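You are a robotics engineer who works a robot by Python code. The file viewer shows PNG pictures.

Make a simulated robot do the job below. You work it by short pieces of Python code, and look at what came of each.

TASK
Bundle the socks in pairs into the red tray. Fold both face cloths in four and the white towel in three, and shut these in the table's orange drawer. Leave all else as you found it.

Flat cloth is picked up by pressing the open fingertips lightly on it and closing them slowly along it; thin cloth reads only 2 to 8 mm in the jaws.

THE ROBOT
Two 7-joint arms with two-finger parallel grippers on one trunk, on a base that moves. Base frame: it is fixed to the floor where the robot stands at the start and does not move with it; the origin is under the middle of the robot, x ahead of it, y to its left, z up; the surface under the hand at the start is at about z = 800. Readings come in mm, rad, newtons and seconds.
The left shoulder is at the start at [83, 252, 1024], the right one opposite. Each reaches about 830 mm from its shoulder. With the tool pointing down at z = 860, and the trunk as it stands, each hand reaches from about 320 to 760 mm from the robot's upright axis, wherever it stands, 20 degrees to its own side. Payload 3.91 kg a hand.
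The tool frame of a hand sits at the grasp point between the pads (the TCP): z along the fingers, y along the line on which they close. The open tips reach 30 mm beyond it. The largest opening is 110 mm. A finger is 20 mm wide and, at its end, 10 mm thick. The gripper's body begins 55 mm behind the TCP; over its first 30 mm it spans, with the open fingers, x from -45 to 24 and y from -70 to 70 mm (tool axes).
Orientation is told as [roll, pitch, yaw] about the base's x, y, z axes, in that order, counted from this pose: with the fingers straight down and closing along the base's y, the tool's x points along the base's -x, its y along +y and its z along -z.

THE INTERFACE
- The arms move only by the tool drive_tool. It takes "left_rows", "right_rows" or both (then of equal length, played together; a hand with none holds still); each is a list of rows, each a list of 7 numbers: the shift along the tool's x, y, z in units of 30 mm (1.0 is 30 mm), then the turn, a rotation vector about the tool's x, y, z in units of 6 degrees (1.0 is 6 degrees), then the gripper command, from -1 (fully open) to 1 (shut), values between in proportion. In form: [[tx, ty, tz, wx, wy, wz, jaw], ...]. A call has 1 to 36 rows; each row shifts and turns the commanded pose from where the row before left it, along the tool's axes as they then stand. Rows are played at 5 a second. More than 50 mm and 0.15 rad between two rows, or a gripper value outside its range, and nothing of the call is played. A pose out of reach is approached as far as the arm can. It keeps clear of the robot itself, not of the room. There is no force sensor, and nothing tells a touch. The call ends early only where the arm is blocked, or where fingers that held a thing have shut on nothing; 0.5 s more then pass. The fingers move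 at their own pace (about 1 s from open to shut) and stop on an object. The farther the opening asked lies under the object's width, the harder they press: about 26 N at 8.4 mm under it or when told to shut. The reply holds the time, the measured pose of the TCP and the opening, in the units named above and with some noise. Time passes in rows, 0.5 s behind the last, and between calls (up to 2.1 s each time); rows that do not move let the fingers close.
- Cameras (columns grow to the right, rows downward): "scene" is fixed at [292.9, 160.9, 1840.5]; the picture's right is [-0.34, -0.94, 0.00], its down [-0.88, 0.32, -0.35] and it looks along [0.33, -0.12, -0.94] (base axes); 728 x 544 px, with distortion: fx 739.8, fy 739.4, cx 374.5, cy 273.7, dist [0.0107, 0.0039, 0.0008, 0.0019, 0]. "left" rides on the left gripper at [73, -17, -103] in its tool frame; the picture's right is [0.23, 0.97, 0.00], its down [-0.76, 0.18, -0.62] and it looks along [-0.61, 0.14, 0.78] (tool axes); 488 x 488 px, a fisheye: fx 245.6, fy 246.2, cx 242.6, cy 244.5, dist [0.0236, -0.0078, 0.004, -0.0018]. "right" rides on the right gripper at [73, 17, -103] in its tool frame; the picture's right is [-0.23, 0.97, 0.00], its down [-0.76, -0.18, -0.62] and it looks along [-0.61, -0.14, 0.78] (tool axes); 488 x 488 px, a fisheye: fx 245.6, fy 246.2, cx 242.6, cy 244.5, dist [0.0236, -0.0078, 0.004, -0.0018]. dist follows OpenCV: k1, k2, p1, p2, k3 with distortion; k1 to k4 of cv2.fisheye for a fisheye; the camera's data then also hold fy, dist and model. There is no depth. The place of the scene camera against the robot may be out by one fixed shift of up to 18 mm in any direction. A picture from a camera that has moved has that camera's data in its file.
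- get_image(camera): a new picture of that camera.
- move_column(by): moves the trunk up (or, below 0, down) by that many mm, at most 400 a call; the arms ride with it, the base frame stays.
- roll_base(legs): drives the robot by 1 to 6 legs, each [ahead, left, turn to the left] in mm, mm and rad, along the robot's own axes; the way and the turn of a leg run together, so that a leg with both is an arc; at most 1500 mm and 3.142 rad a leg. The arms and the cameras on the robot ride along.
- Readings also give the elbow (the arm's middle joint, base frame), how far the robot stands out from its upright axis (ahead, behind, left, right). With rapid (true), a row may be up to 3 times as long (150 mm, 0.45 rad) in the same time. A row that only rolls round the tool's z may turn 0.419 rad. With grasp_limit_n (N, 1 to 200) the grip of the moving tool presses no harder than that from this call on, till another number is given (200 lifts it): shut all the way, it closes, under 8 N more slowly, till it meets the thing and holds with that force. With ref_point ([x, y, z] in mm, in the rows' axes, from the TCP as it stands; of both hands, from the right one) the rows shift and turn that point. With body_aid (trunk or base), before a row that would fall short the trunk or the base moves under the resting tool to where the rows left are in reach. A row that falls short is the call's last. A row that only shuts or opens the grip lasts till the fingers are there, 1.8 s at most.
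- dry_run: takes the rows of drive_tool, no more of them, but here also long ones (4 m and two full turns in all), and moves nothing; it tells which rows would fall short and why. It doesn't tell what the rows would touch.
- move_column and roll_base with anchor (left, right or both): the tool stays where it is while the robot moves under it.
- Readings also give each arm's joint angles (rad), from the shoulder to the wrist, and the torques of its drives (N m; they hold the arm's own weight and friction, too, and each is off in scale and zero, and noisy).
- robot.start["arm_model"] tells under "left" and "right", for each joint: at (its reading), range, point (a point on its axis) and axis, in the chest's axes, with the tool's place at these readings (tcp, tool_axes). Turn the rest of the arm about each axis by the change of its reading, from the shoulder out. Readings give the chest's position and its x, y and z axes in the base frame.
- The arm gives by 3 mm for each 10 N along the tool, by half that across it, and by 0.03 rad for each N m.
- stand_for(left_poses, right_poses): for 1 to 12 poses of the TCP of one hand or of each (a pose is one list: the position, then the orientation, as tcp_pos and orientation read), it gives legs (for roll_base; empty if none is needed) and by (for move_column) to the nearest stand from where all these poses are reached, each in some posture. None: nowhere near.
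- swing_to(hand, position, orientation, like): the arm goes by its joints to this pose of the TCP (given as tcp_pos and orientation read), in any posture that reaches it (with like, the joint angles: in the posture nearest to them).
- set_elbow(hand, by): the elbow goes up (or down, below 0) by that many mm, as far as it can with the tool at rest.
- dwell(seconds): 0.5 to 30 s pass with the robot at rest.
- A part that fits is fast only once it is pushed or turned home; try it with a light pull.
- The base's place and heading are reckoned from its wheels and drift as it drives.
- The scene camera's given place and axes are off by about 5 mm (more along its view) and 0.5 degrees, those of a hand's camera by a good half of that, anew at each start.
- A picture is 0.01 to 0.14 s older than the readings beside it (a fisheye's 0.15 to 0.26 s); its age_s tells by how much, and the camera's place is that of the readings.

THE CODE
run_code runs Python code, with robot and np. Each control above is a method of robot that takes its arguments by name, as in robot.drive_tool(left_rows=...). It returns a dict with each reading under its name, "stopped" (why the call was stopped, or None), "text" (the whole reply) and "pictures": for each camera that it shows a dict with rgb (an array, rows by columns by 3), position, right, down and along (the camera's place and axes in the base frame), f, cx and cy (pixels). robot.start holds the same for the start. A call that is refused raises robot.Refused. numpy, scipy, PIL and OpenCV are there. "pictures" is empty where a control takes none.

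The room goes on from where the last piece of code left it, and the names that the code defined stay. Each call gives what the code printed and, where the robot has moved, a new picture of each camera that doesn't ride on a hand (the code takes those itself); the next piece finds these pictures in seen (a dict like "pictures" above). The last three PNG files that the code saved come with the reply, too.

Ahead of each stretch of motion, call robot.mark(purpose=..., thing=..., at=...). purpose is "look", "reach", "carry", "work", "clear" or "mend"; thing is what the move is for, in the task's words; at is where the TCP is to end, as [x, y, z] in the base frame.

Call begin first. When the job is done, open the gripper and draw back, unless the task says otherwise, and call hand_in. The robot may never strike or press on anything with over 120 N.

Request:
begin()

```text
The code runs in /workdir/runs/start0.
time: 0.0
left_tcp_pos: [465.4, 175.3, 1005.2]
left_orientation: [-0.007, -0.003, -0.002]
left_opening: 109.9
left_joint angles: [2.62, 0.716, -1.604, 1.885, -1.166, 1.705, -1.95]
left_joint torques: [13.32, 0.02, 6.21, -4.09, -0.03, 0.13, -0.05]
left_elbow: [327.8, 448.0, 1140.3]
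right_tcp_pos: [499.7, -263.8, 983.3]
right_orientation: [0.002, 0.003, -0.004]
right_opening: 109.9
right_joint angles: [2.625, 0.881, -1.714, 1.808, 1.902, -1.707, 0.934]
right_joint torques: [15.48, -4.04, 8.07, -2.18, -0.01, -0.05, -0.01]
right_elbow: [296.0, -489.9, 1121.9]
trunk travel left (down, up): [-284.0, 230.0]
robot x, y, heading: [2.7, -3.3, 0.0]
stands out: [550.0, 320.0, 510.0, 560.0]
chest position: [66.5, -0.1, 1035.1]
chest axes: [[0.8246, 0.0, -0.5657], [0.0, 1.0, 0.0], [0.5657, 0.0, 0.8246]]
at 0 s; pictures: scene
```

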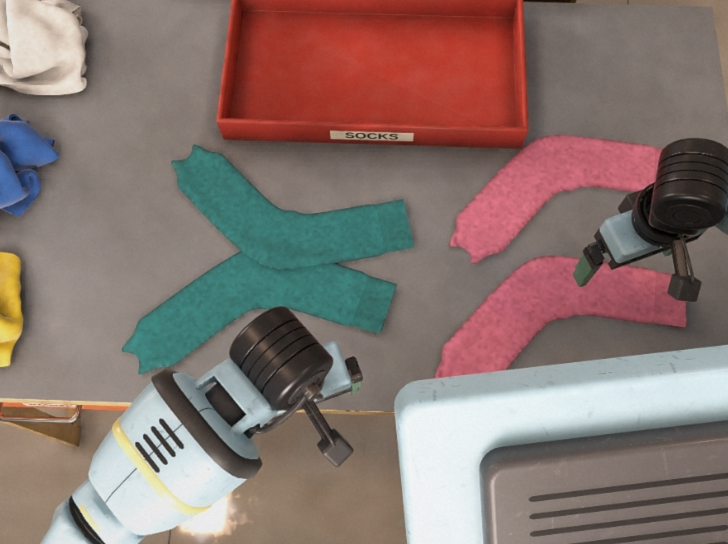

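```python
from PIL import Image
import cv2, os, json
print(os.getcwd())
print(robot.start.keys())
print(robot.start['text'])
print(robot.start['arm_model'])
def save(p,name,s=2):
    im=Image.fromarray(p['rgb'])
    if s!=1: im=im.resize((int(im.width*s),int(im.height*s)),Image.LANCZOS)
    im.save(name)
P={}
for c in ['scene','left','right']:
    r=robot.get_image(camera=c)
    print(r['text'])
    p=r['pictures'][c]
    P[c]=p
    print({k:v for k,v in p.items() if k!='rgb'})
    save(p,c+'.png',2)
```

```text
/workdir/runs/start0
dict_keys(['stopped', 'text', 'time', 'left_tcp_pos', 'left_orientation', 'left_opening', 'left_joint angles', 'left_joint torques', 'left_elbow', 'right_tcp_pos', 'right_orientation', 'right_opening', 'right_joint angles', 'right_joint torques', 'right_elbow', 'trunk travel left (down, up)', 'robot x, y, heading', 'stands out', 'chest position', 'chest axes', 'pictures', 'arm_model'])
time: 0.0
left_tcp_pos: [465.4, 175.3, 1005.2]
left_orientation: [-0.007, -0.003, -0.002]
left_opening: 109.9
left_joint angles: [2.62, 0.716, -1.604, 1.885, -1.166, 1.705, -1.95]
left_joint torques: [13.32, 0.02, 6.21, -4.09, -0.03, 0.13, -0.05]
left_elbow: [327.8, 448.0, 1140.3]
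right_tcp_pos: [499.7, -263.8, 983.3]
right_orientation: [0.002, 0.003, -0.004]
right_opening: 109.9
right_joint angles: [2.625, 0.881, -1.714, 1.808, 1.902, -1.707, 0.934]
right_joint torques: [15.48, -4.04, 8.07, -2.18, -0.01, -0.05, -0.01]
right_elbow: [296.0, -489.9, 1121.9]
trunk travel left (down, up): [-284.0, 230.0]
robot x, y, heading: [2.7, -3.3, 0.0]
stands out: [550.0, 320.0, 510.0, 560.0]
chest position: [66.5, -0.1, 1035.1]
chest axes: [[0.8246, 0.0, -0.5657], [0.0, 1.0, 0.0], [0.5657, 0.0, 0.8246]]
{'left': {'at': [2.62026, 0.71576, -1.60378, 1.88565, -1.16623, 1.70484, -1.94936], 'range': [[-1.15192, 2.96706], [-0.40143, 2.56563], [-2.56563, 2.56563], [0.03491, 2.51327], [-2.86234, 2.86234], [-2.00713, 2.00713], [-3.00197, 3.00197]], 'point': [[20.0, 182.0, 0.0], [20.0, 252.0, 0.0], [57.5, 317.5, 65.3], [155.7, 447.8, 234.3], [191.5, 369.0, 289.8], [237.7, 176.8, 357.2], [269.0, 176.4, 312.0]], 'axis': [[0.0, -1.0, 0.0], [-0.8671, 0.0, 0.498], [-0.3758, -0.6562, -0.6543], [0.8559, 0.0248, -0.5165], [-0.2213, 0.9203, -0.3226], [0.7665, 0.3687, 0.5259], [-0.568, 0.0068, 0.823]], 'slides': [False, False, False, False, False, False, False], 'tcp': [345.7, 175.5, 200.8], 'tool_axes': [[-0.823, 0.0009, -0.568], [0.0046, 1.0, -0.005], [0.568, -0.0068, -0.823]]}, 'right': {'at': [2.6241, 0.88104, -1.71322, 1.80816, 1.90241, -1.70676, 0.9334], 'range': [[-1.15192, 2.96706], [-0.40143, 2.56563], [-2.56563, 2.56563], [0.03491, 2.51327], [-2.86234, 2.86234], [-2.00713, 2.00713], [-3.00197, 3.00197]], 'point': [[20.0, -182.0, 0.0], [20.0, -252.0, 0.0], [51.4, -329.0, 55.2], [139.8, -489.8, 201.9], [193.1, -429.8, 266.1], [279.4, -264.0, 359.4], [310.3, -263.9, 313.9]], 'axis': [[0.0, -1.0, 0.0], [0.8691, 0.0, -0.4947], [0.3148, -0.7713, 0.5531], [-0.8061, 0.0903, 0.5848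], [0.413, 0.7937, 0.4466], [0.6632, -0.5982, 0.4498], [0.5625, 0.0018, -0.8268]], 'slides': [False, False, False, False, False, False, False], 'tcp': [386.3, -263.7, 202.3], 'tool_axes': [[-0.8268, 0.0039, -0.5625], [0.0022, 1.0, 0.0037], [0.5625, 0.0018, -0.8268]]}}
taken
{'position': array([ 292.9,  160.9, 1840.5]), 'right': array([-0.3447, -0.9387,  0.    ]), 'down': array([-0.878 ,  0.3224, -0.3539]), 'along': array([ 0.3322, -0.122 , -0.9353]), 'f': 739.8, 'cx': 374.5, 'cy': 273.7, 'fy': 739.4, 'dist': array([0.0107, 0.0039, 0.0008, 0.0019, 0.    ]), 'model': 'radial', 'age_s': 0.066}
taken
{'position': array([ 390.7,  159. , 1108. ]), 'right': array([-0.2262,  0.974 , -0.0068]), 'down': array([0.7591, 0.1807, 0.6253]), 'along': array([ 0.6103,  0.1364, -0.7803]), 'f': 245.6, 'cx': 242.6, 'cy': 244.5, 'fy': 246.2, 'dist': array([ 0.0236, -0.0078,  0.004 , -0.0018]), 'model': 'fisheye', 'age_s': 0.226}
taken
{'position': array([ 425.8, -246.7, 1085.2]), 'right': array([0.2312, 0.9729, 0.0019]), 'down': array([ 0.7625, -0.1824,  0.6207]), 'along': array([ 0.6042, -0.1421, -0.784 ]), 'f': 245.6, 'cx': 242.6, 'cy': 244.5, 'fy': 246.2, 'dist': array([ 0.0236, -0.0078,  0.004 , -0.0018]), 'model': 'fisheye', 'age_s': 0.196}
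at 0 s; pictures: scene.png, left.png, right.png
```

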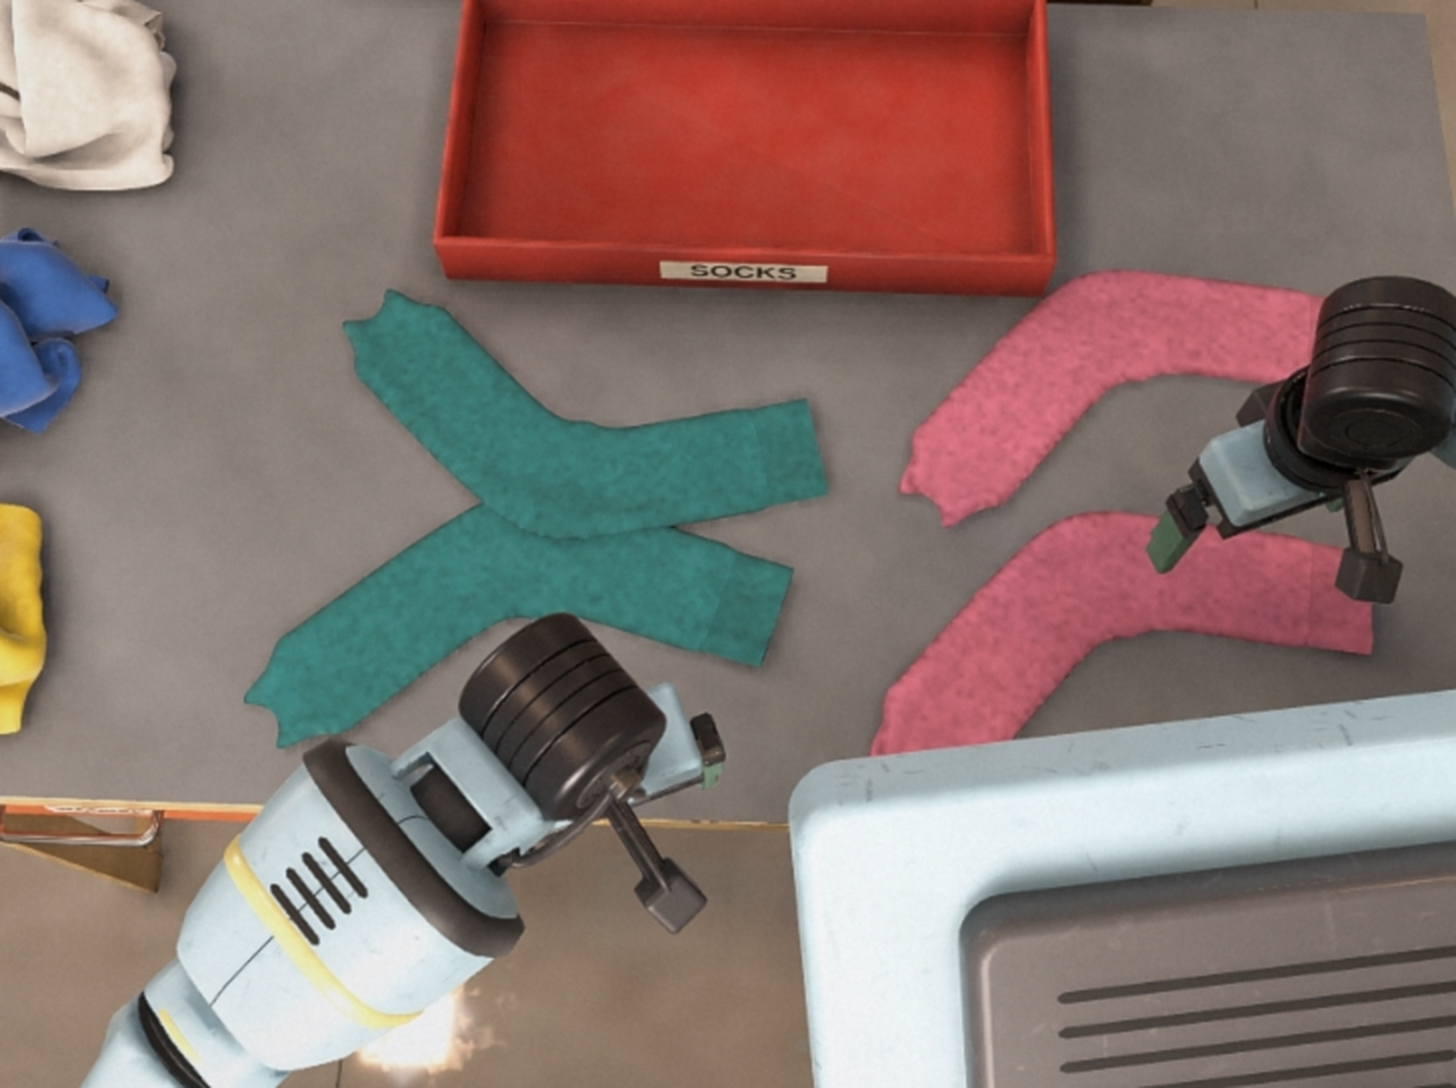

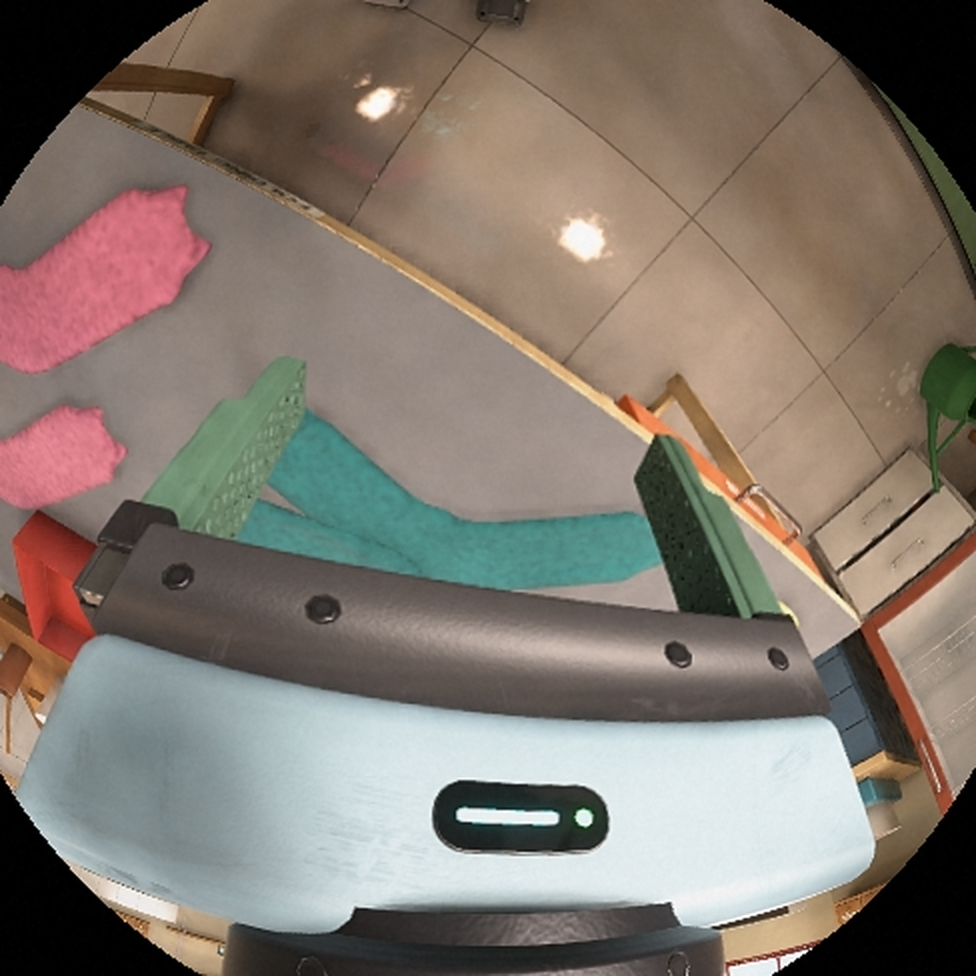

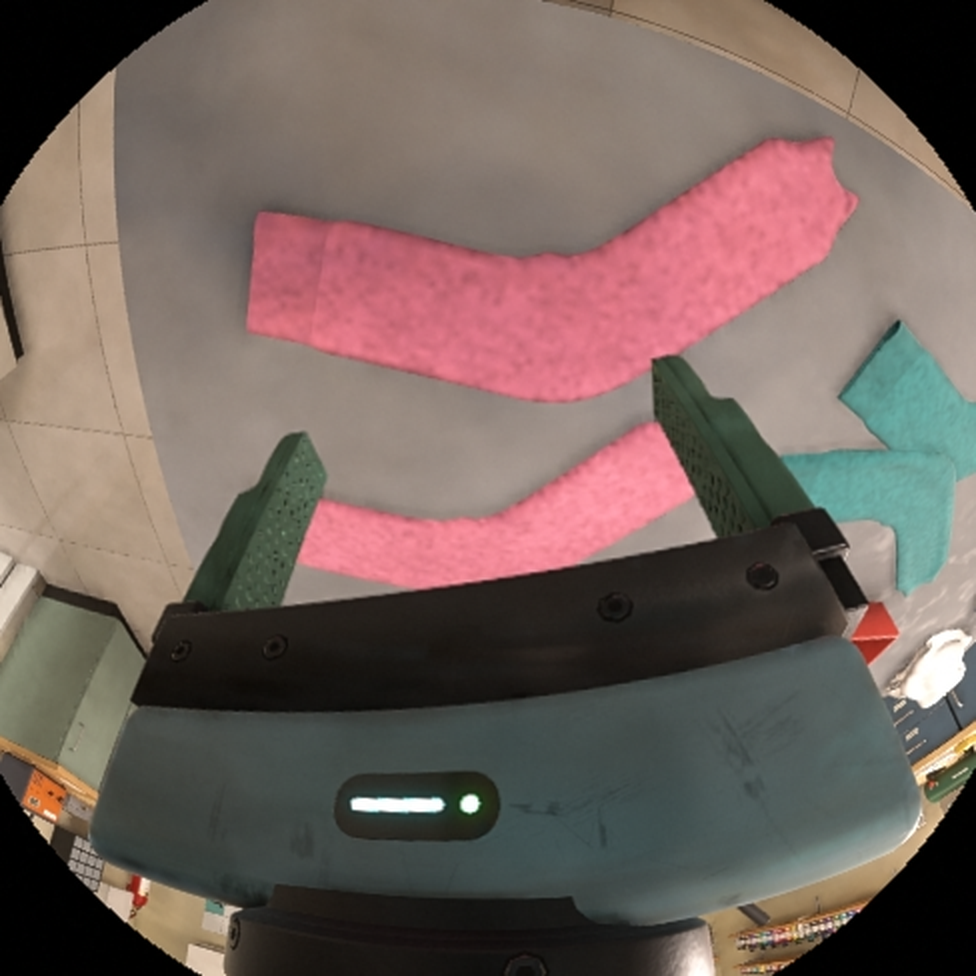

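```python
from scipy.spatial.transform import Rotation as Rot
from PIL import ImageDraw
def camR(p): return np.array([p['right'],p['down'],p['along']],float)
def proj(p,X):
    X=np.asarray(X,float); sh=X.shape[:-1]; X=X.reshape(-1,3)
    R=camR(p); c=(X-np.array(p['position']))@R.T
    d=np.array(p['dist'])
    if p['model']=='fisheye':
        r=np.hypot(c[:,0],c[:,1]); th=np.arctan2(r,c[:,2])
        td=th*(1+d[0]*th**2+d[1]*th**4+d[2]*th**6+d[3]*th**8)
        s=td/np.maximum(r,1e-9); x=c[:,0]*s; y=c[:,1]*s
        bad=th>1.45
    else:
        x=c[:,0]/c[:,2]; y=c[:,1]/c[:,2]; r2=x*x+y*y
        k=1+d[0]*r2+d[1]*r2**2+d[4]*r2**3
        x,y=x*k+2*d[2]*x*y+d[3]*(r2+2*x*x), y*k+d[2]*(r2+2*y*y)+2*d[3]*x*y
        bad=c[:,2]<=0
    uv=np.stack([p['f']*x+p['cx'],p['fy']*y+p['cy']],-1); uv[bad]=-1000
    return uv.reshape(sh+(2,))
def ray(p,uv):
    uv=np.asarray(uv,float).reshape(-1,1,2)
    K=np.array([[p['f'],0,p['cx']],[0,p['fy'],p['cy']],[0,0,1]])
    d=np.array(p['dist'],float)
    if p['model']=='fisheye':
        xy=(uv[:,0]-[p['cx'],p['cy']])/[p['f'],p['fy']]
        td=np.linalg.norm(xy,axis=1); th=td.copy()
        for _ in range(20):
            th=th-(th*(1+d[0]*th**2+d[1]*th**4+d[2]*th**6+d[3]*th**8)-td)/(1+3*d[0]*th**2+5*d[1]*th**4+7*d[2]*th**6+9*d[3]*th**8)
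        c=np.c_[xy/np.maximum(td,1e-9)[:,None]*np.sin(th)[:,None],np.cos(th)]
    else:
        xy=cv2.undistortPoints(uv,K,d)[:,0]; c=np.c_[xy,np.ones(len(xy))]
    v=c@camR(p); return v/np.linalg.norm(v,axis=1)[:,None]
def hit(p,uv,z=800):
    v=ray(p,uv); o=np.array(p['position']); t=(z-o[2])/v[:,2]
    return o+v*t[:,None]
def tri(obs):
    A=np.zeros((3,3)); b=np.zeros(3); L=[]
    for p,uv in obs:
        v=ray(p,uv)[0]; M=np.eye(3)-np.outer(v,v); A+=M; b+=M@np.array(p['position']); L.append((M,np.array(p['position'])))
    X=np.linalg.solve(A,b); return X,[round(float(np.linalg.norm(M@(X-o))),1) for M,o in L]
np.set_printoptions(suppress=True,precision=1,linewidth=160)
S=P['scene']
print('front edge',hit(S,np.array([[0,797],[260,804],[620,819],[785,823]])/2))
print('far edge',hit(S,np.array([[1050,3],[1424,14],[1452,180]])/2))
# triangulate sock corners
R_=P['right'];L_=P['left']
for a,b in [((1372,654),(259,211)),((793,569),(840,397)),((762,667),(899,320))]:
    print(tri([(S,np.array(a)/2-.25),(R_,np.array(b)/2-.25)]))
print(tri([(L_,np.array((184,186))/2),(R_,np.array((832,140))/2)]))
print(tri([(L_,np.array((211,247))/2),(R_,np.array((858,199))/2)]))
```

```text
front edge [[668.2 586.7 800. ]
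 [599.8 415.8 800. ]
 [502.1 180.7 800. ]
 [459.6  72.8 800. ]]
far edge [[1048.8 -395.6  800. ]
 [ 925.4 -692.9  800. ]
 [ 767.5 -631.   800. ]]
(array([ 418.9, -342.9,  866.9]), [4.6, 4.6])
(array([636.9,  -0.6, 783.5]), [4.0, 4.0])
(array([571. ,  48.3, 788.7]), [4.0, 4.0])
(array([432.8, -33.2, 800.7]), [0.5, 0.5])
(array([472.8, -11.1, 799.1]), [1.1, 1.1])
at 0 s; pictures: none, as the robot has not moved
```

```python
TH=np.radians(-22.1)
EA=np.array([np.cos(TH),np.sin(TH),0]); EL=np.array([-np.sin(TH),np.cos(TH),0]); EZ=np.array([0,0,1.])
def W(a,l,z=800.): 
    a=np.asarray(a,float);l=np.asarray(l,float);z=np.asarray(z,float)
    return a[...,None]*EA+l[...,None]*EL+z[...,None]*EZ
def T(X):
    X=np.asarray(X,float); return np.stack([X@EA,X@EL,X[...,2]],-1)
def topview(p,a0,a1,l0,l1,z=800,s=1.0,grid=50,name=None,marks=()):
    # picture: up = +a, left = +l
    ls=np.arange(l1,l0,-1/s); As=np.arange(a1,a0,-1/s)
    Lg,Ag=np.meshgrid(ls,As)
    uv=proj(p,W(Ag,Lg,np.full_like(Ag,z))).astype(np.float32)
    img=cv2.remap(p['rgb'],uv[...,0],uv[...,1],cv2.INTER_CUBIC)
    if name is None: return img
    im=Image.fromarray(img); d=ImageDraw.Draw(im,'RGBA')
    if grid:
        for a in range(int(np.ceil(a0/grid))*grid,int(a1)+1,grid):
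            y=(a1-a)*s; d.line([(0,y),(im.width,y)],fill=(255,255,255,60)); d.text((2,y+1),str(a),fill=(255,255,0,255))
        for l in range(int(np.ceil(l0/grid))*grid,int(l1)+1,grid):
            x=(l1-l)*s; d.line([(x,0),(x,im.height)],fill=(255,255,255,60)); d.text((x+2,2),str(l),fill=(0,255,255,255))
    for m in marks:
        x=(l1-m[1])*s;y=(a1-m[0])*s; d.ellipse([x-3,y-3,x+3,y+3],outline=(255,255,255,255),fill=(0,0,0,255))
    im.save(name); return img
topview(S,250,1200,-450,900,s=1.1,name='t0.png')
topview(L_,100,1200,-450,1600,s=0.75,name='t1.png',grid=100)
topview(R_,250,1200,-450,1200,s=0.9,name='t2.png',grid=100);
```

```text
at 0 s; pictures: t0.png, t1.png, t2.png
```

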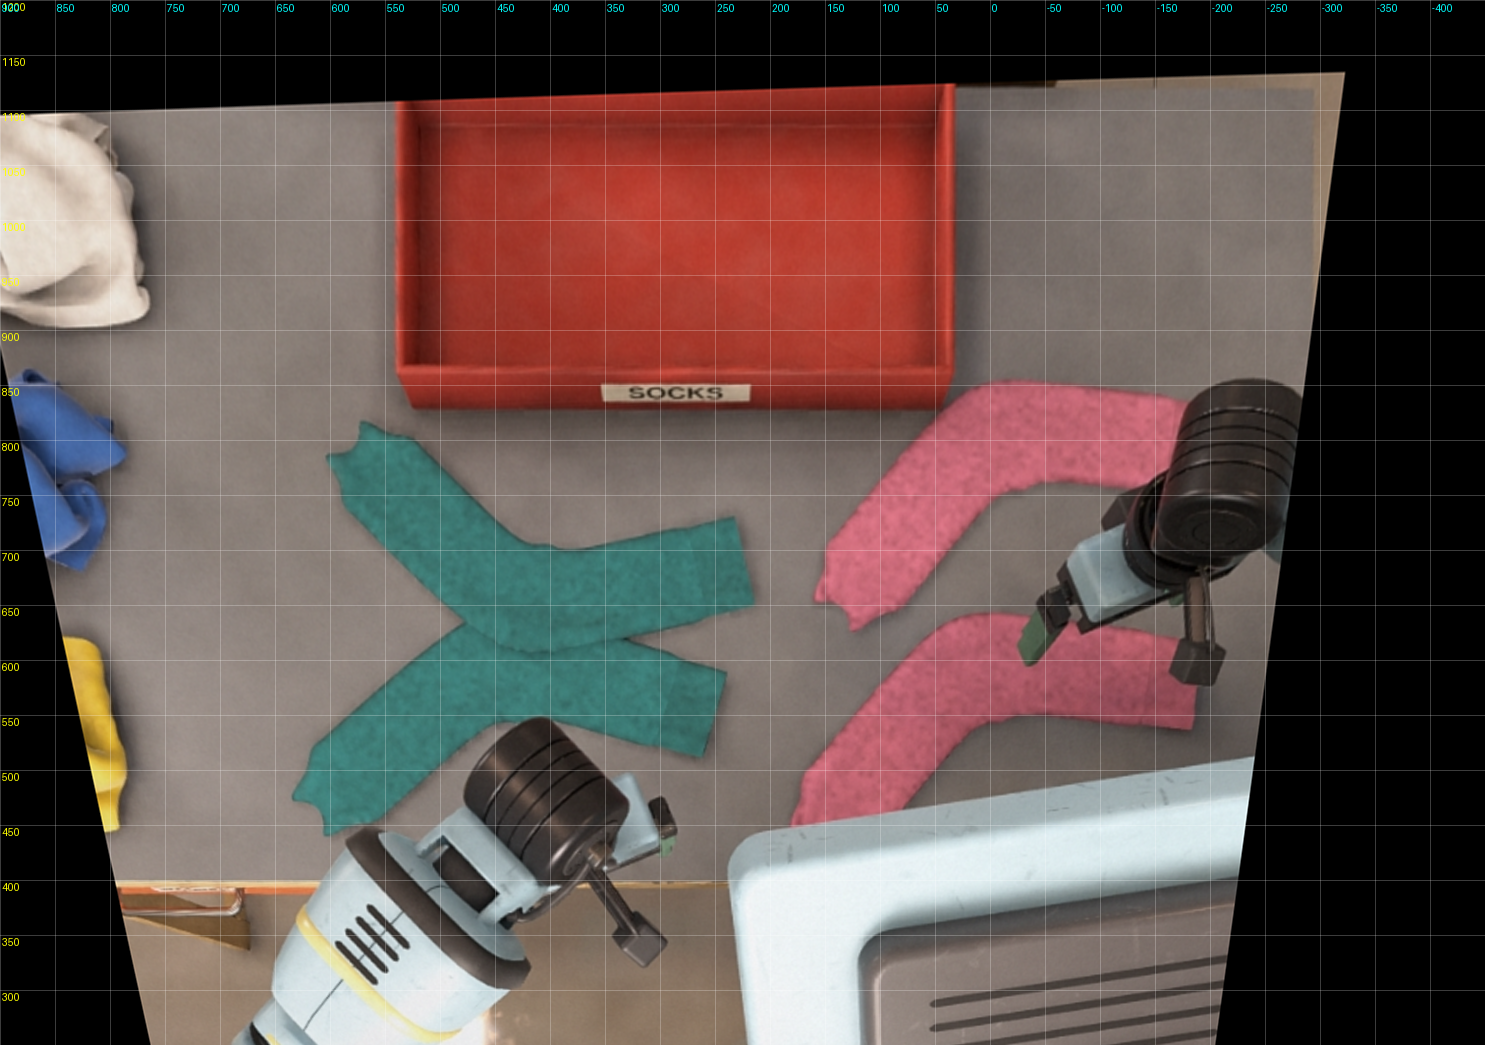

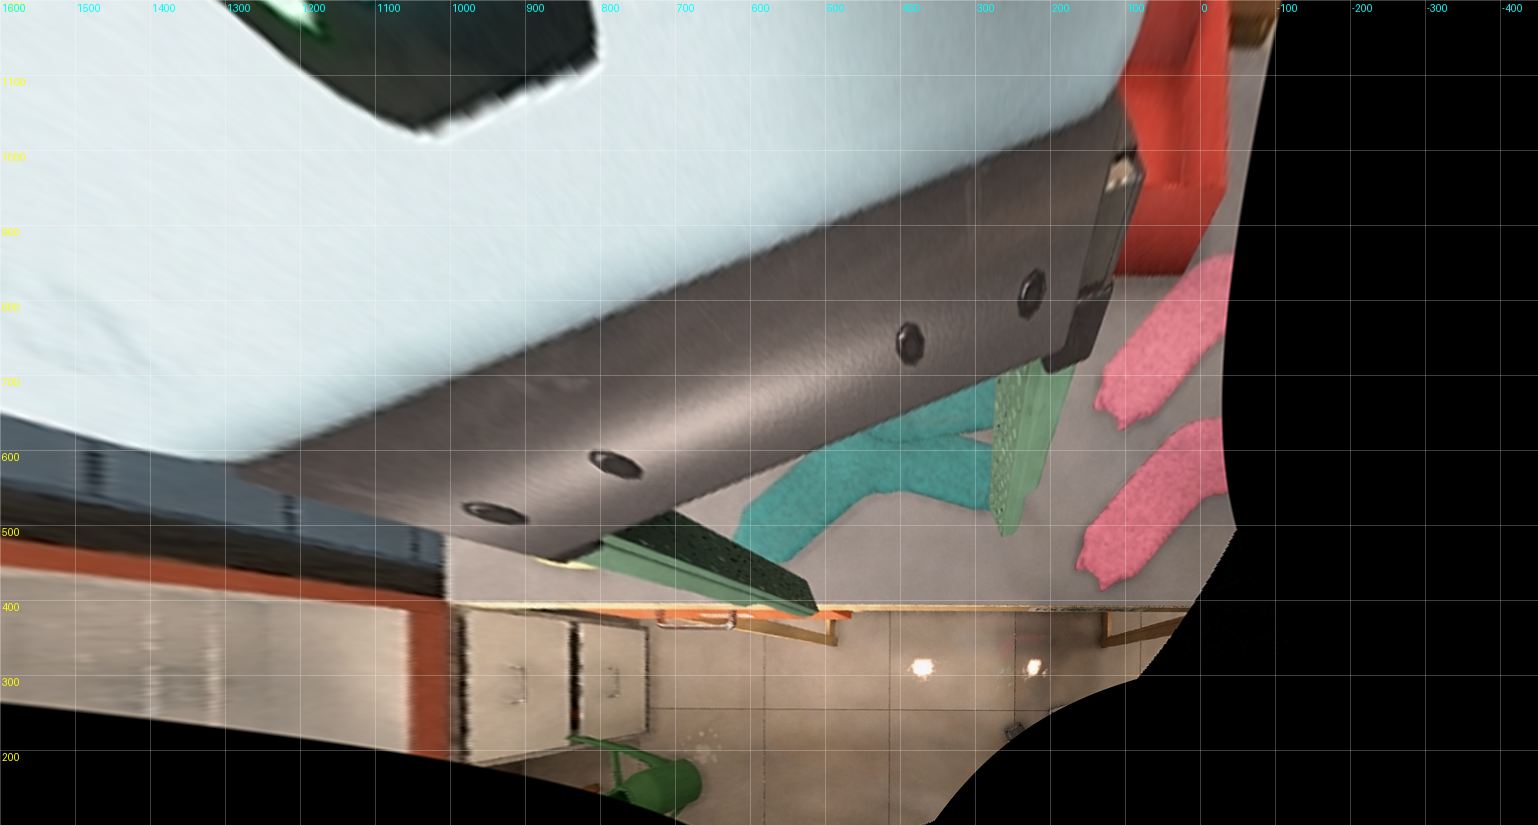

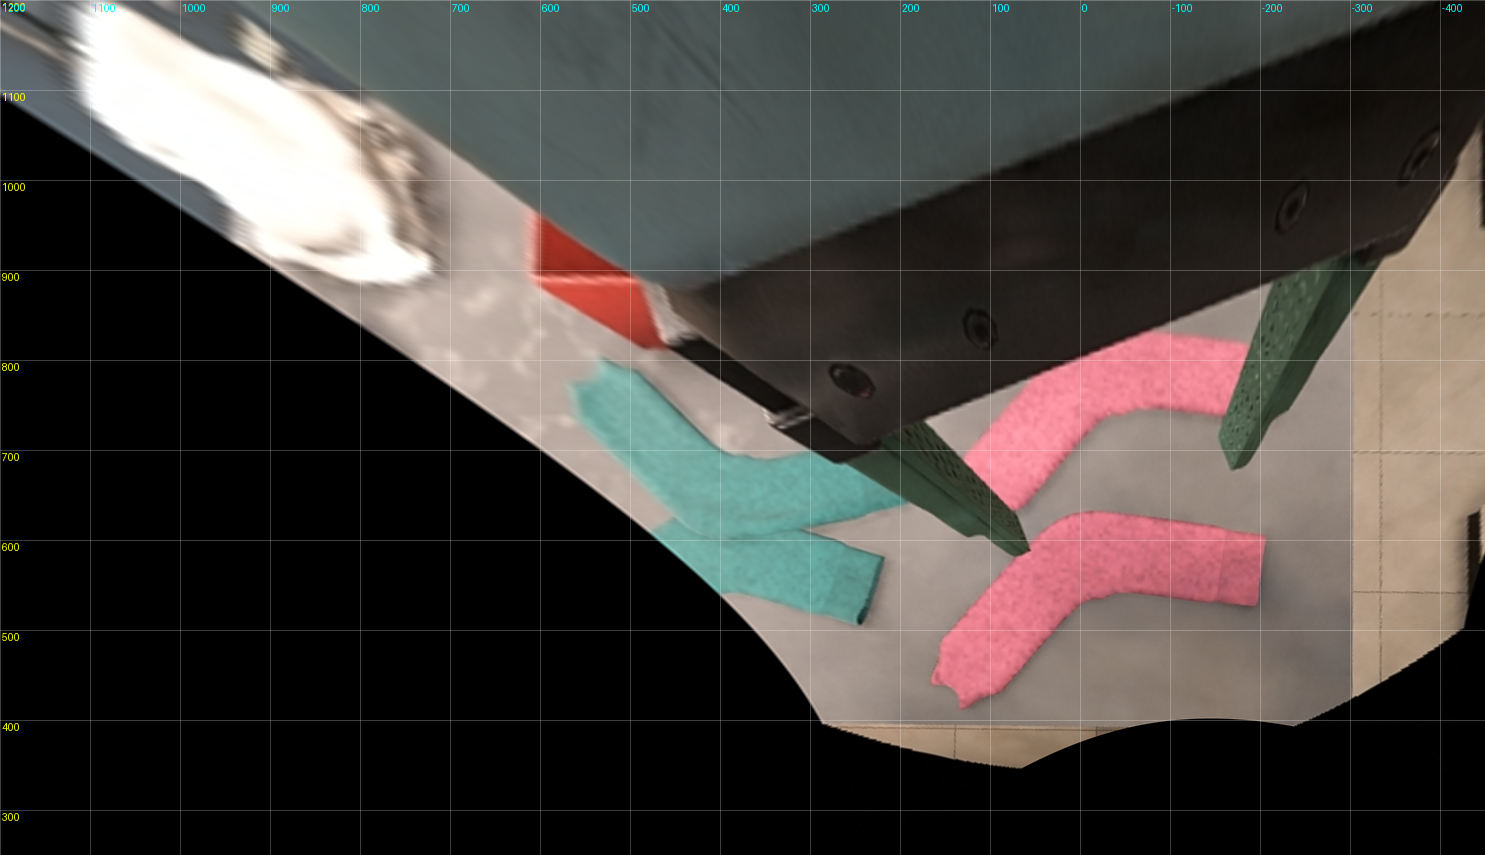

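```python
import time
def crop(p,x0,y0,x1,y1,s,name=None):
    im=Image.fromarray(p['rgb'][y0:y1,x0:x1]).resize((int((x1-x0)*s),int((y1-y0)*s)),Image.BICUBIC)
    if name: im.save(name)
    return im
crop(L_,120,0,380,110,5,'t0.png')
crop(L_,290,170,488,370,5,'t1.png')
crop(R_,380,50,488,250,6,'t2.png');
```

```text
at 0 s; pictures: t0.png, t1.png, t2.png
```

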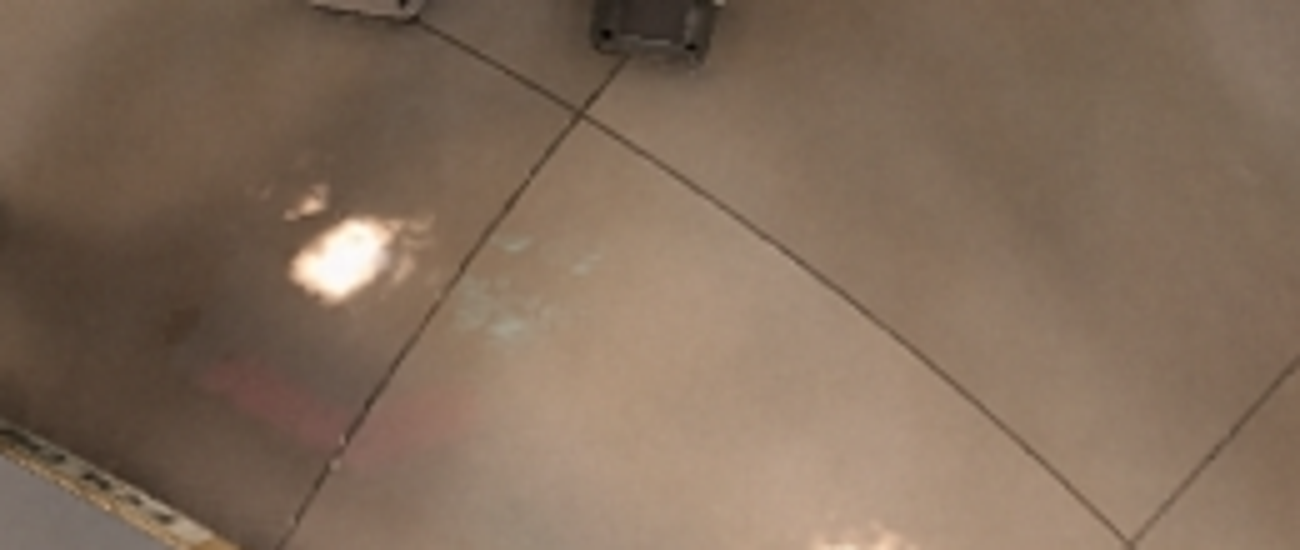

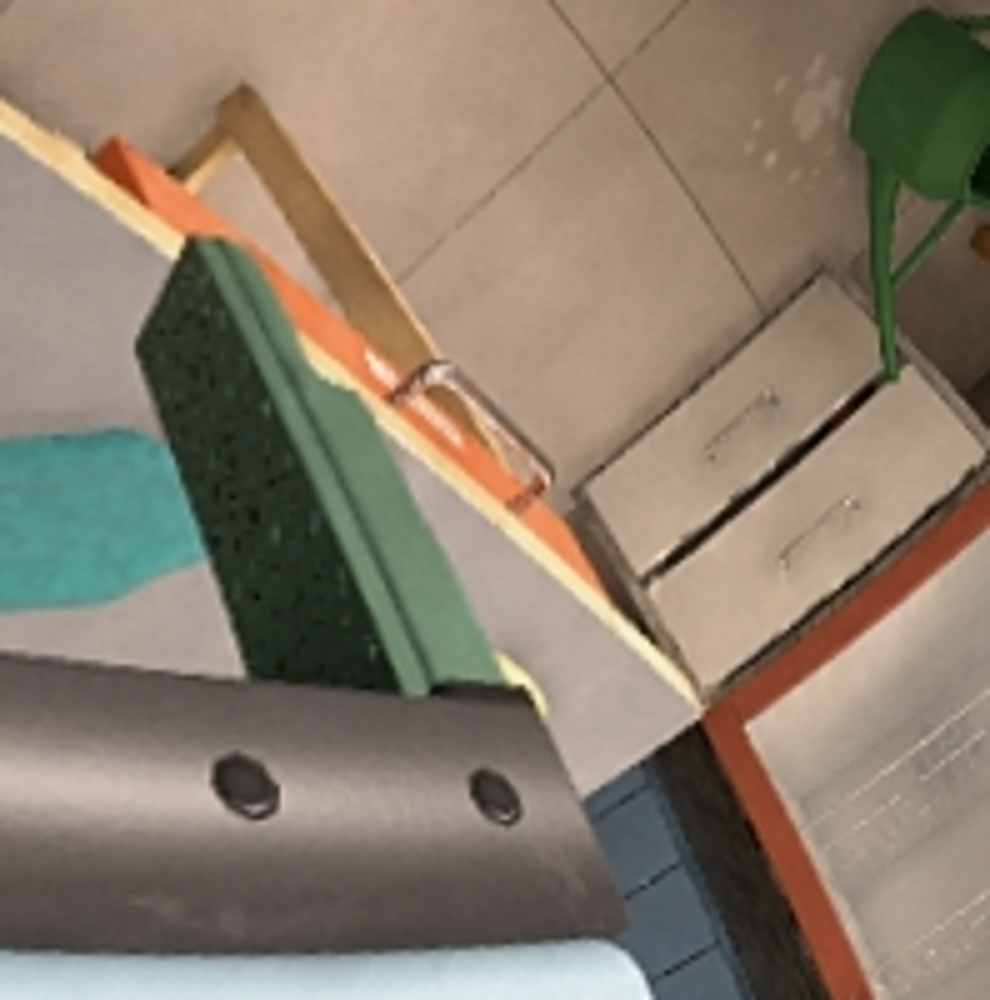

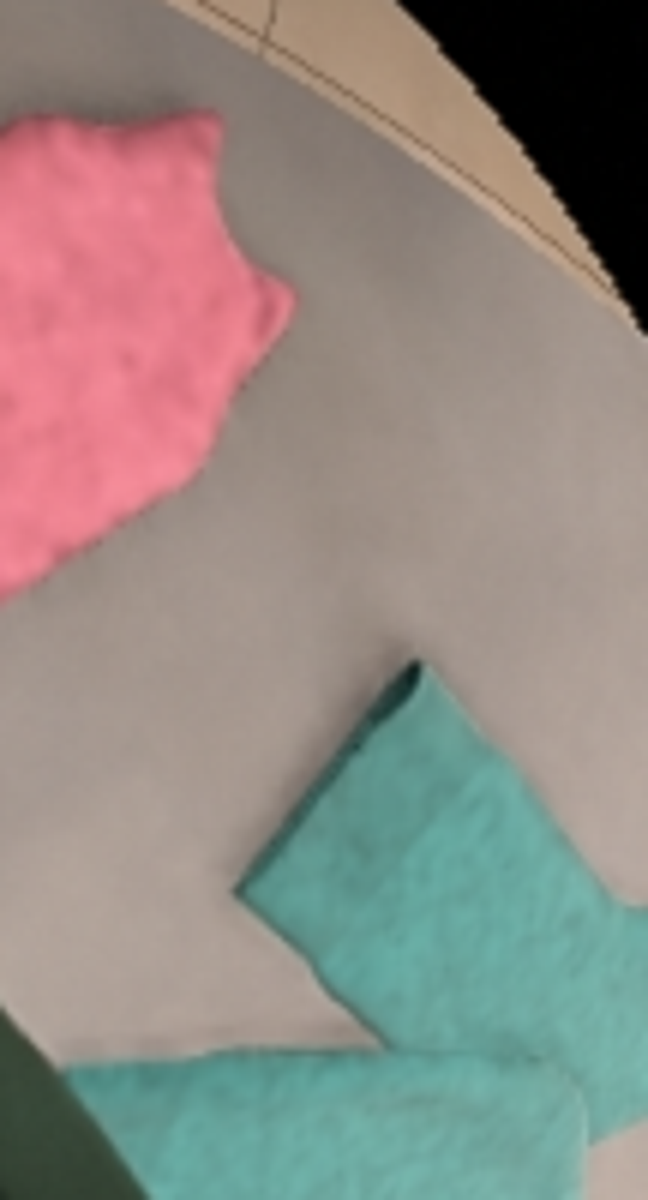

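```python
R0=np.diag([-1.,1,-1])
def Rof(o): return Rot.from_euler('xyz',o).as_matrix()@R0
def oof(R): return Rot.from_matrix(R@R0).as_euler('xyz')
def ori(yaw=0,tilt=0,tdir=0):
    """table frame: yaw deg (0: closing along L); fingers lean by tilt deg toward azimuth tdir (0:+A, 90:+L)"""
    R=Rot.from_euler('z',TH+np.radians(yaw)).as_matrix()@R0
    d=np.cos(np.radians(tdir))*EA+np.sin(np.radians(tdir))*EL
    ax=np.cross(-EZ,d)
    return Rot.from_rotvec(ax*np.radians(tilt)).as_matrix()@R
def tip(a,l,z,yaw=0,tilt=0,tdir=0):
    """pose whose finger-tip centre is at table coords a,l,z"""
    R=ori(yaw,tilt,tdir); return (W(a,l,z)-30*R[:,2],R)
def jaw(w): return float(np.clip(1-2*w/110.,-1,1))
ST=dict(robot.start); CMD={}; GW={'left':110.,'right':110.}
def sync(hands=('left','right')):
    for h in hands: CMD[h]=(np.array(ST[h+'_tcp_pos'],float),Rof(ST[h+'_orientation']))
sync()
def upd(r):
    for k,v in r.items():
        if k not in('pictures',): ST[k]=v
def tipnow(h):
    R=Rof(ST[h+'_orientation']); return T(np.array(ST[h+'_tcp_pos'])+30*R[:,2])
def baseT():
    x,y,th=ST['robot x, y, heading']; t=T(np.array([x,y,0.])); return t[0],t[1],np.degrees(th-TH)
def status():
    print('t',ST['time'],'stopped:',ST.get('stopped'),'base',np.round(baseT(),1),'chest z',ST['chest position'][2])
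    for h in('left','right'):
        e=np.array(ST[h+'_tcp_pos'])-CMD[h][0]
        er=np.degrees(Rot.from_matrix(Rof(ST[h+'_orientation'])@CMD[h][1].T).magnitude())
        print(' ',h,'tip',tipnow(h),'err',T(e),'%.1fdeg'%er,'open',ST[h+'_opening'],'q',[round(x,2) for x in ST[h+'_joint angles']])
def slerp(Ra,Rb,t): return Ra@Rot.from_rotvec(Rot.from_matrix(Ra.T@Rb).as_rotvec()*t).as_matrix()
def torows(h,path,start=None):
    p,R=start or CMD[h]; rows=[]
    for (q,Q,w) in path:
        d=R.T@(q-p)/30; rv=np.degrees(Rot.from_matrix(R.T@Q).as_rotvec())/6
        rows.append([float(x) for x in d]+[float(x) for x in rv]+[jaw(w)]); p,R=q,Q
    return rows
AM=robot.start['arm_model']
def fk(h,q):
    m=AM[h]; R=np.eye(3); t=np.zeros(3); pts=[];axs=[]
    for i in range(7):
        a=np.array(m['axis'][i]); a=a/np.linalg.norm(a); c=np.array(m['point'][i])
        pts.append(R@c+t); axs.append(R@a)
        Ri=Rot.from_rotvec(a*(q[i]-m['at'][i])).as_matrix()
        t=t+R@(c-Ri@c); R=R@Ri
    return R@np.array(m['tcp'])+t, R@np.array(m['tool_axes']).T, np.array(pts), np.array(axs)
def chest(base=None):
    C=np.array(ST['chest axes']).T; c=np.array(ST['chest position'],float)
    if base is None: return c,C
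    x,y,th=ST['robot x, y, heading']; b=W(base[0],base[1],0.); Rz=Rot.from_euler('z',TH+np.radians(base[2] if len(base)>2 else 0)-th).as_matrix()
    return b+Rz@(c-[x,y,0]), Rz@C
def ik(h,pose,q0=None,base=None,it=80):
    c,C=chest(base); pt=C.T@(pose[0]-c); Rt=C.T@pose[1]
    q=np.array(ST[h+'_joint angles'] if q0 is None else q0,float); rg=np.array(AM[h]['range'])
    for k in range(it):
        p,R,pts,axs=fk(h,q)
        e=np.r_[(pt-p)/300,Rot.from_matrix(Rt@R.T).as_rotvec()]
        if np.linalg.norm(e)<1e-3: break
        J=np.r_[np.cross(axs,p-pts).T/300,axs.T]
        Wt=np.ones(7)
        for _ in range(3):
            Jw=J*Wt; dq=Wt*(Jw.T@np.linalg.solve(Jw@Jw.T+1e-3*np.eye(6),e))
            lim=((q<=rg[:,0]+.031)&(dq<0))|((q>=rg[:,1]-.031)&(dq>0))
            if not lim.any(): break
            Wt[lim]=0
        n=np.abs(dq).max(); q=np.clip(q+dq*min(1,.2/max(n,1e-9)),rg[:,0]+.03,rg[:,1]-.03)
    return q,float(np.linalg.norm(pt-p)),float(np.degrees(np.linalg.norm(e[3:])))
def chk(h,poses,base=None,q=None):
    for ps in poses:
        q,e,er=ik(h,ps,q,base); print(h,T(ps[0]),'err %.0f %.0f'%(e,er),np.round(q,2).tolist())
    return q
def leg_to(a,l,hd=0):
    x,y,th=ST['robot x, y, heading']; d=W(a,l,0.)[:2]-[x,y]; dt=TH+np.radians(hd)-th
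    d=np.array([[np.cos(th),np.sin(th)],[-np.sin(th),np.cos(th)]])@d
    if abs(dt)>1e-4: d=np.linalg.solve(np.array([[np.sin(dt),-(1-np.cos(dt))],[1-np.cos(dt),np.sin(dt)]])/dt,d)
    return [float(d[0]),float(d[1]),float(dt)]
SOFF=np.array([-5.,-17,0])   # shift of the scene camera in table coords
def scene():
    p=dict(robot.get_image(camera='scene')['pictures']['scene']); p['position']=np.array(p['position'])+W(*SOFF); return p
def cam(h): return robot.get_image(camera=h)['pictures'][h]
for b in [(110,-20)]:
    print(b)
    chk('left',[tip(660,75,800,45),tip(660,75,950,45),tip(450,95,800,45),tip(450,125,800,45),tip(520,0,950,70),tip(566,-180,810,0),tip(566,-180,810,0,35,90),tip(900,130,830,0,30,0)],b)
    chk('right',[tip(750,-190,800,-90),tip(750,-190,950,-90),tip(535,-170,800,-90),tip(570,-150,800,-90),tip(900,100,830,-90,30,20)],b)
print(leg_to(110,-20))
S0=scene()
topview(S0,380,900,-320,230,s=2,name='t0.png')
topview(R_,380,900,-320,230,s=2,name='t1.png');
```

```text
(110, -20)
left [660.  75. 830.] err 0 0 [2.35, 0.4, -1.83, 1.57, -1.4, 1.38, -1.22]
left [660.  75. 980.] err 0 0 [2.56, 0.38, -1.71, 1.46, -1.21, 1.63, -1.29]
left [450.  95. 830.] err 0 0 [2.46, 0.58, -1.87, 2.38, -1.5, 1.31, -0.6]
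left [450. 125. 830.] err 0 0 [2.47, 0.69, -1.89, 2.42, -1.51, 1.32, -0.66]
left [520.   0. 980.] err 0 0 [2.68, 0.3, -1.67, 1.86, -1.09, 1.49, -0.4]
left [ 566. -180.  840.] err 0 0 [2.32, -0.26, -1.73, 1.21, -1.37, 1.44, -1.69]
left [ 566.  -197.2  834.6] err 69 8 [2.17, -0.37, -1.64, 1.11, -1.62, 1.98, -1.69]
left [885. 130. 856.] err 0 0 [2.16, 0.23, -1.56, 0.84, -1.91, 1.15, -2.46]
right [ 750. -190.  830.] err 0 0 [2.34, 0.4, -1.9, 1.18, 1.82, -1.39, 2.3]
right [ 750. -190.  980.] err 0 0 [2.55, 0.35, -1.82, 1.05, 1.94, -1.65, 2.24]
right [ 535. -170.  830.] err 0 0 [2.5, 0.68, -1.96, 2.15, 1.7, -1.29, 2.97]
right [ 570. -150.  830.] err 0 0 [2.48, 0.59, -1.94, 2.0, 1.73, -1.29, 2.91]
right [885.9  94.9 856. ] err 38 4 [2.16, -0.37, -1.57, 0.26, 1.39, -0.99, 2.25]
[101.47275257197708, -38.227631153664, -0.38571776469074687]
at 0 s; pictures: t0.png, t1.png
```

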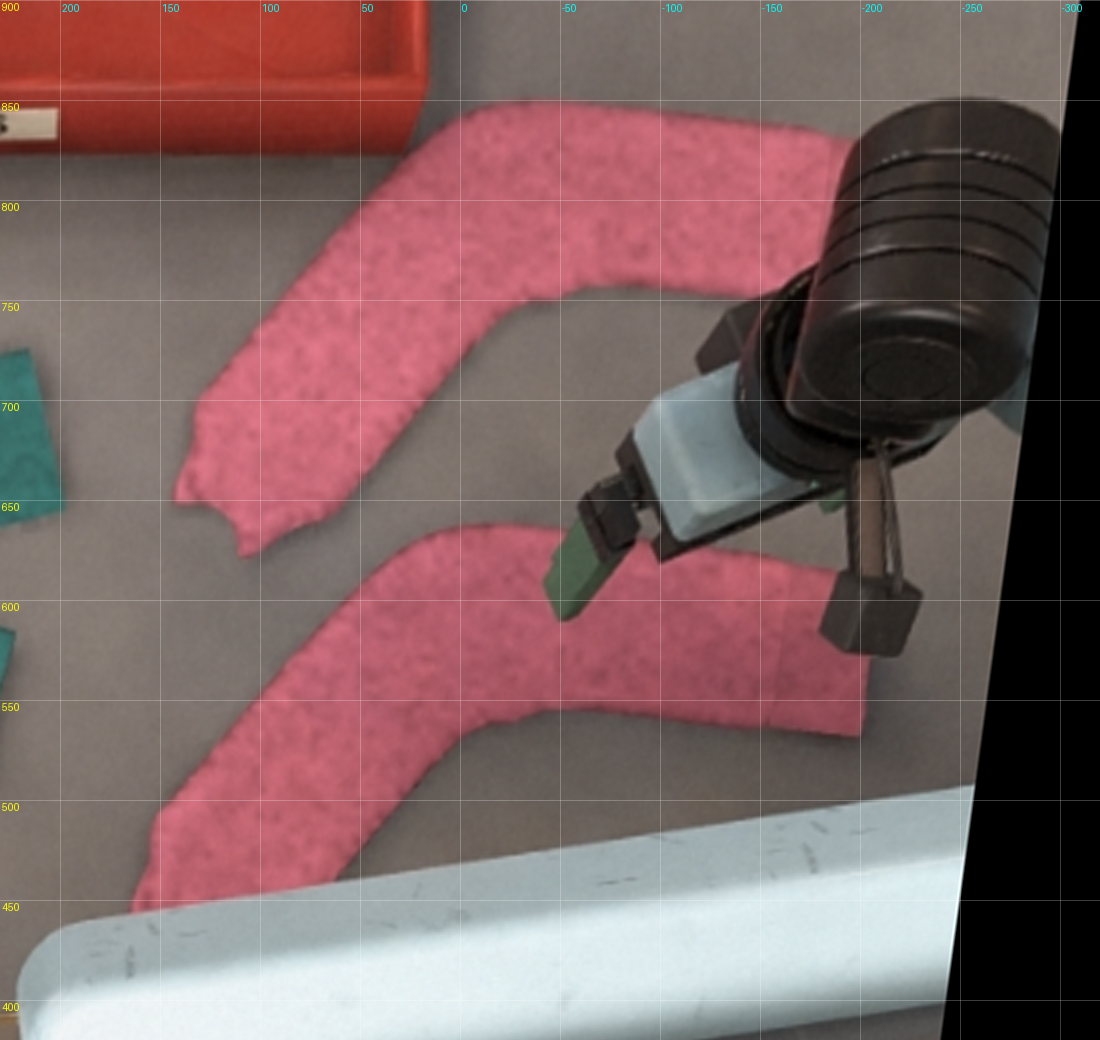

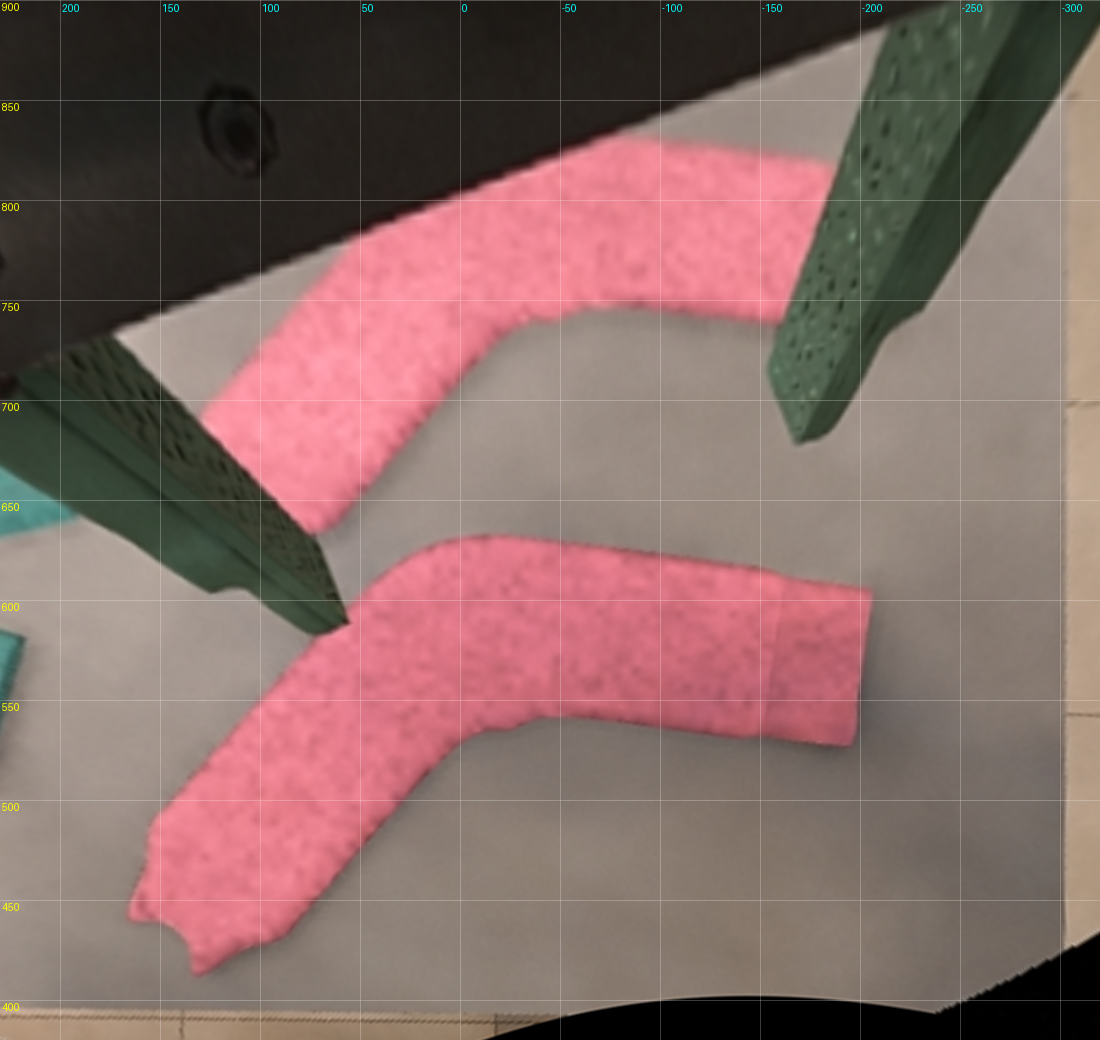

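```python
for b in [(110,20)]:
    chk('right',[tip(750,-190,800,90),tip(535,-170,805,84,35,0),tip(445,130,800,48),tip(520,-20,980,20),tip(566,-190,815,-6,40,90),tip(590,20,800,0)],b)
    chk('left',[tip(660,70,800,-42),tip(660,70,950,-42),tip(450,95,805,-42,35,48)],b)
def mark(purpose,thing,at): robot.mark(purpose=purpose,thing=thing,at=[float(round(x,1)) for x in np.asarray(at).ravel()[:3]])
def roll(legs,**k):
    r=robot.roll_base(legs=legs,**k); upd(r); sync(); status(); return r
mark('reach','pink socks',W(750,-190,830))
t0=time.time()
r=roll([leg_to(110,20)]); print(time.time()-t0); print(r['text'])
```

```text
right [ 750. -190.  830.] err 0 0 [2.25, 0.5, -1.73, 1.21, 1.68, -1.48, -0.88]
right [ 517.8 -170.   829.6] err 29 3 [2.3, 0.86, -1.87, 2.48, 0.9, -1.46, 0.25]
right [445. 130. 830.] err 0 0 [2.12, -0.09, -1.54, 1.82, 1.53, -1.62, 1.07]
right [ 520.  -20. 1010.] err 0 0 [2.37, 0.33, -1.24, 1.87, 1.88, -1.89, 1.27]
right [ 566.  -209.3  838. ] err 0 0 [1.66, 1.18, -1.09, 2.02, 1.92, -1.17, 0.8]
right [590.  20. 830.] err 0 0 [2.04, 0.24, -1.43, 1.69, 1.46, -1.69, 1.43]
left [660.  70. 830.] err 0 0 [2.27, 0.29, -1.71, 1.48, -1.47, 1.46, -2.69]
left [660.  70. 980.] err 0 0 [2.48, 0.26, -1.58, 1.37, -1.29, 1.69, -2.75]
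left [438.5  82.2 829.6] err 0 0 [2.49, -0.02, -1.89, 2.26, -1.57, 1.73, -1.65]
t 1.9 stopped: None base [108.   19.    0.3] chest z 1034.8
  left tip [574.  197.2 974.9] err [0. 0. 0.] 0.0deg open 109.9 q [2.62, 0.72, -1.6, 1.89, -1.17, 1.71, -1.95]
  right tip [ 607.9 -241.7  953.1] err [0. 0. 0.] 0.0deg open 109.9 q [2.62, 0.88, -1.71, 1.81, 1.9, -1.71, 0.93]
1.2496843338012695
time: 1.9
left_tcp_pos: [606.0, -33.0, 1004.9]
left_orientation: [-0.007, -0.002, -0.387]
left_opening: 109.9
left_joint angles: [2.62, 0.716, -1.604, 1.885, -1.166, 1.705, -1.95]
left_joint torques: [13.07, 0.1, 6.62, -4.28, -0.02, 0.07, -0.09]
left_elbow: [581.1, 271.1, 1140.1]
right_tcp_pos: [472.4, -452.7, 983.1]
right_orientation: [0.002, 0.005, -0.389]
right_opening: 109.9
right_joint angles: [2.623, 0.881, -1.714, 1.808, 1.902, -1.707, 0.934]
right_joint torques: [15.9, -3.86, 7.69, -2.01, 0.03, -0.14, -0.01]
right_elbow: [197.9, -584.9, 1121.9]
trunk travel left (down, up): [-284.0, 230.0]
robot x, y, heading: [107.2, -23.0, -0.38]
stands out: [550.0, 320.0, 510.0, 560.0]
chest position: [170.6, -45.5, 1034.8]
chest axes: [[0.7637, -0.3103, -0.566], [0.3765, 0.9264, 0.0001], [0.5244, -0.2132, 0.8244]]
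at 2 s; pictures: scene
```

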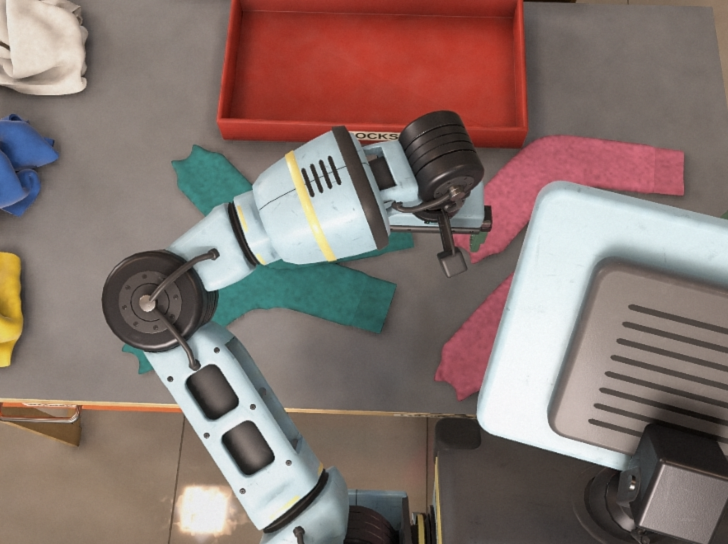

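```python
def views(a0,a1,l0,l1,s=2,z=800,which=('scene','left','right'),grid=50,marks=()):
    out={}
    for i,c in enumerate(which):
        p=scene() if c=='scene' else cam(c); out[c]=p
        topview(p,a0,a1,l0,l1,z=z,s=s,name='t%d.png'%i,grid=grid,marks=marks)
    return out
V=views(380,900,-320,330,s=1.8,z=803)
```

```text
at 2 s; pictures: t0.png, t1.png, t2.png
```

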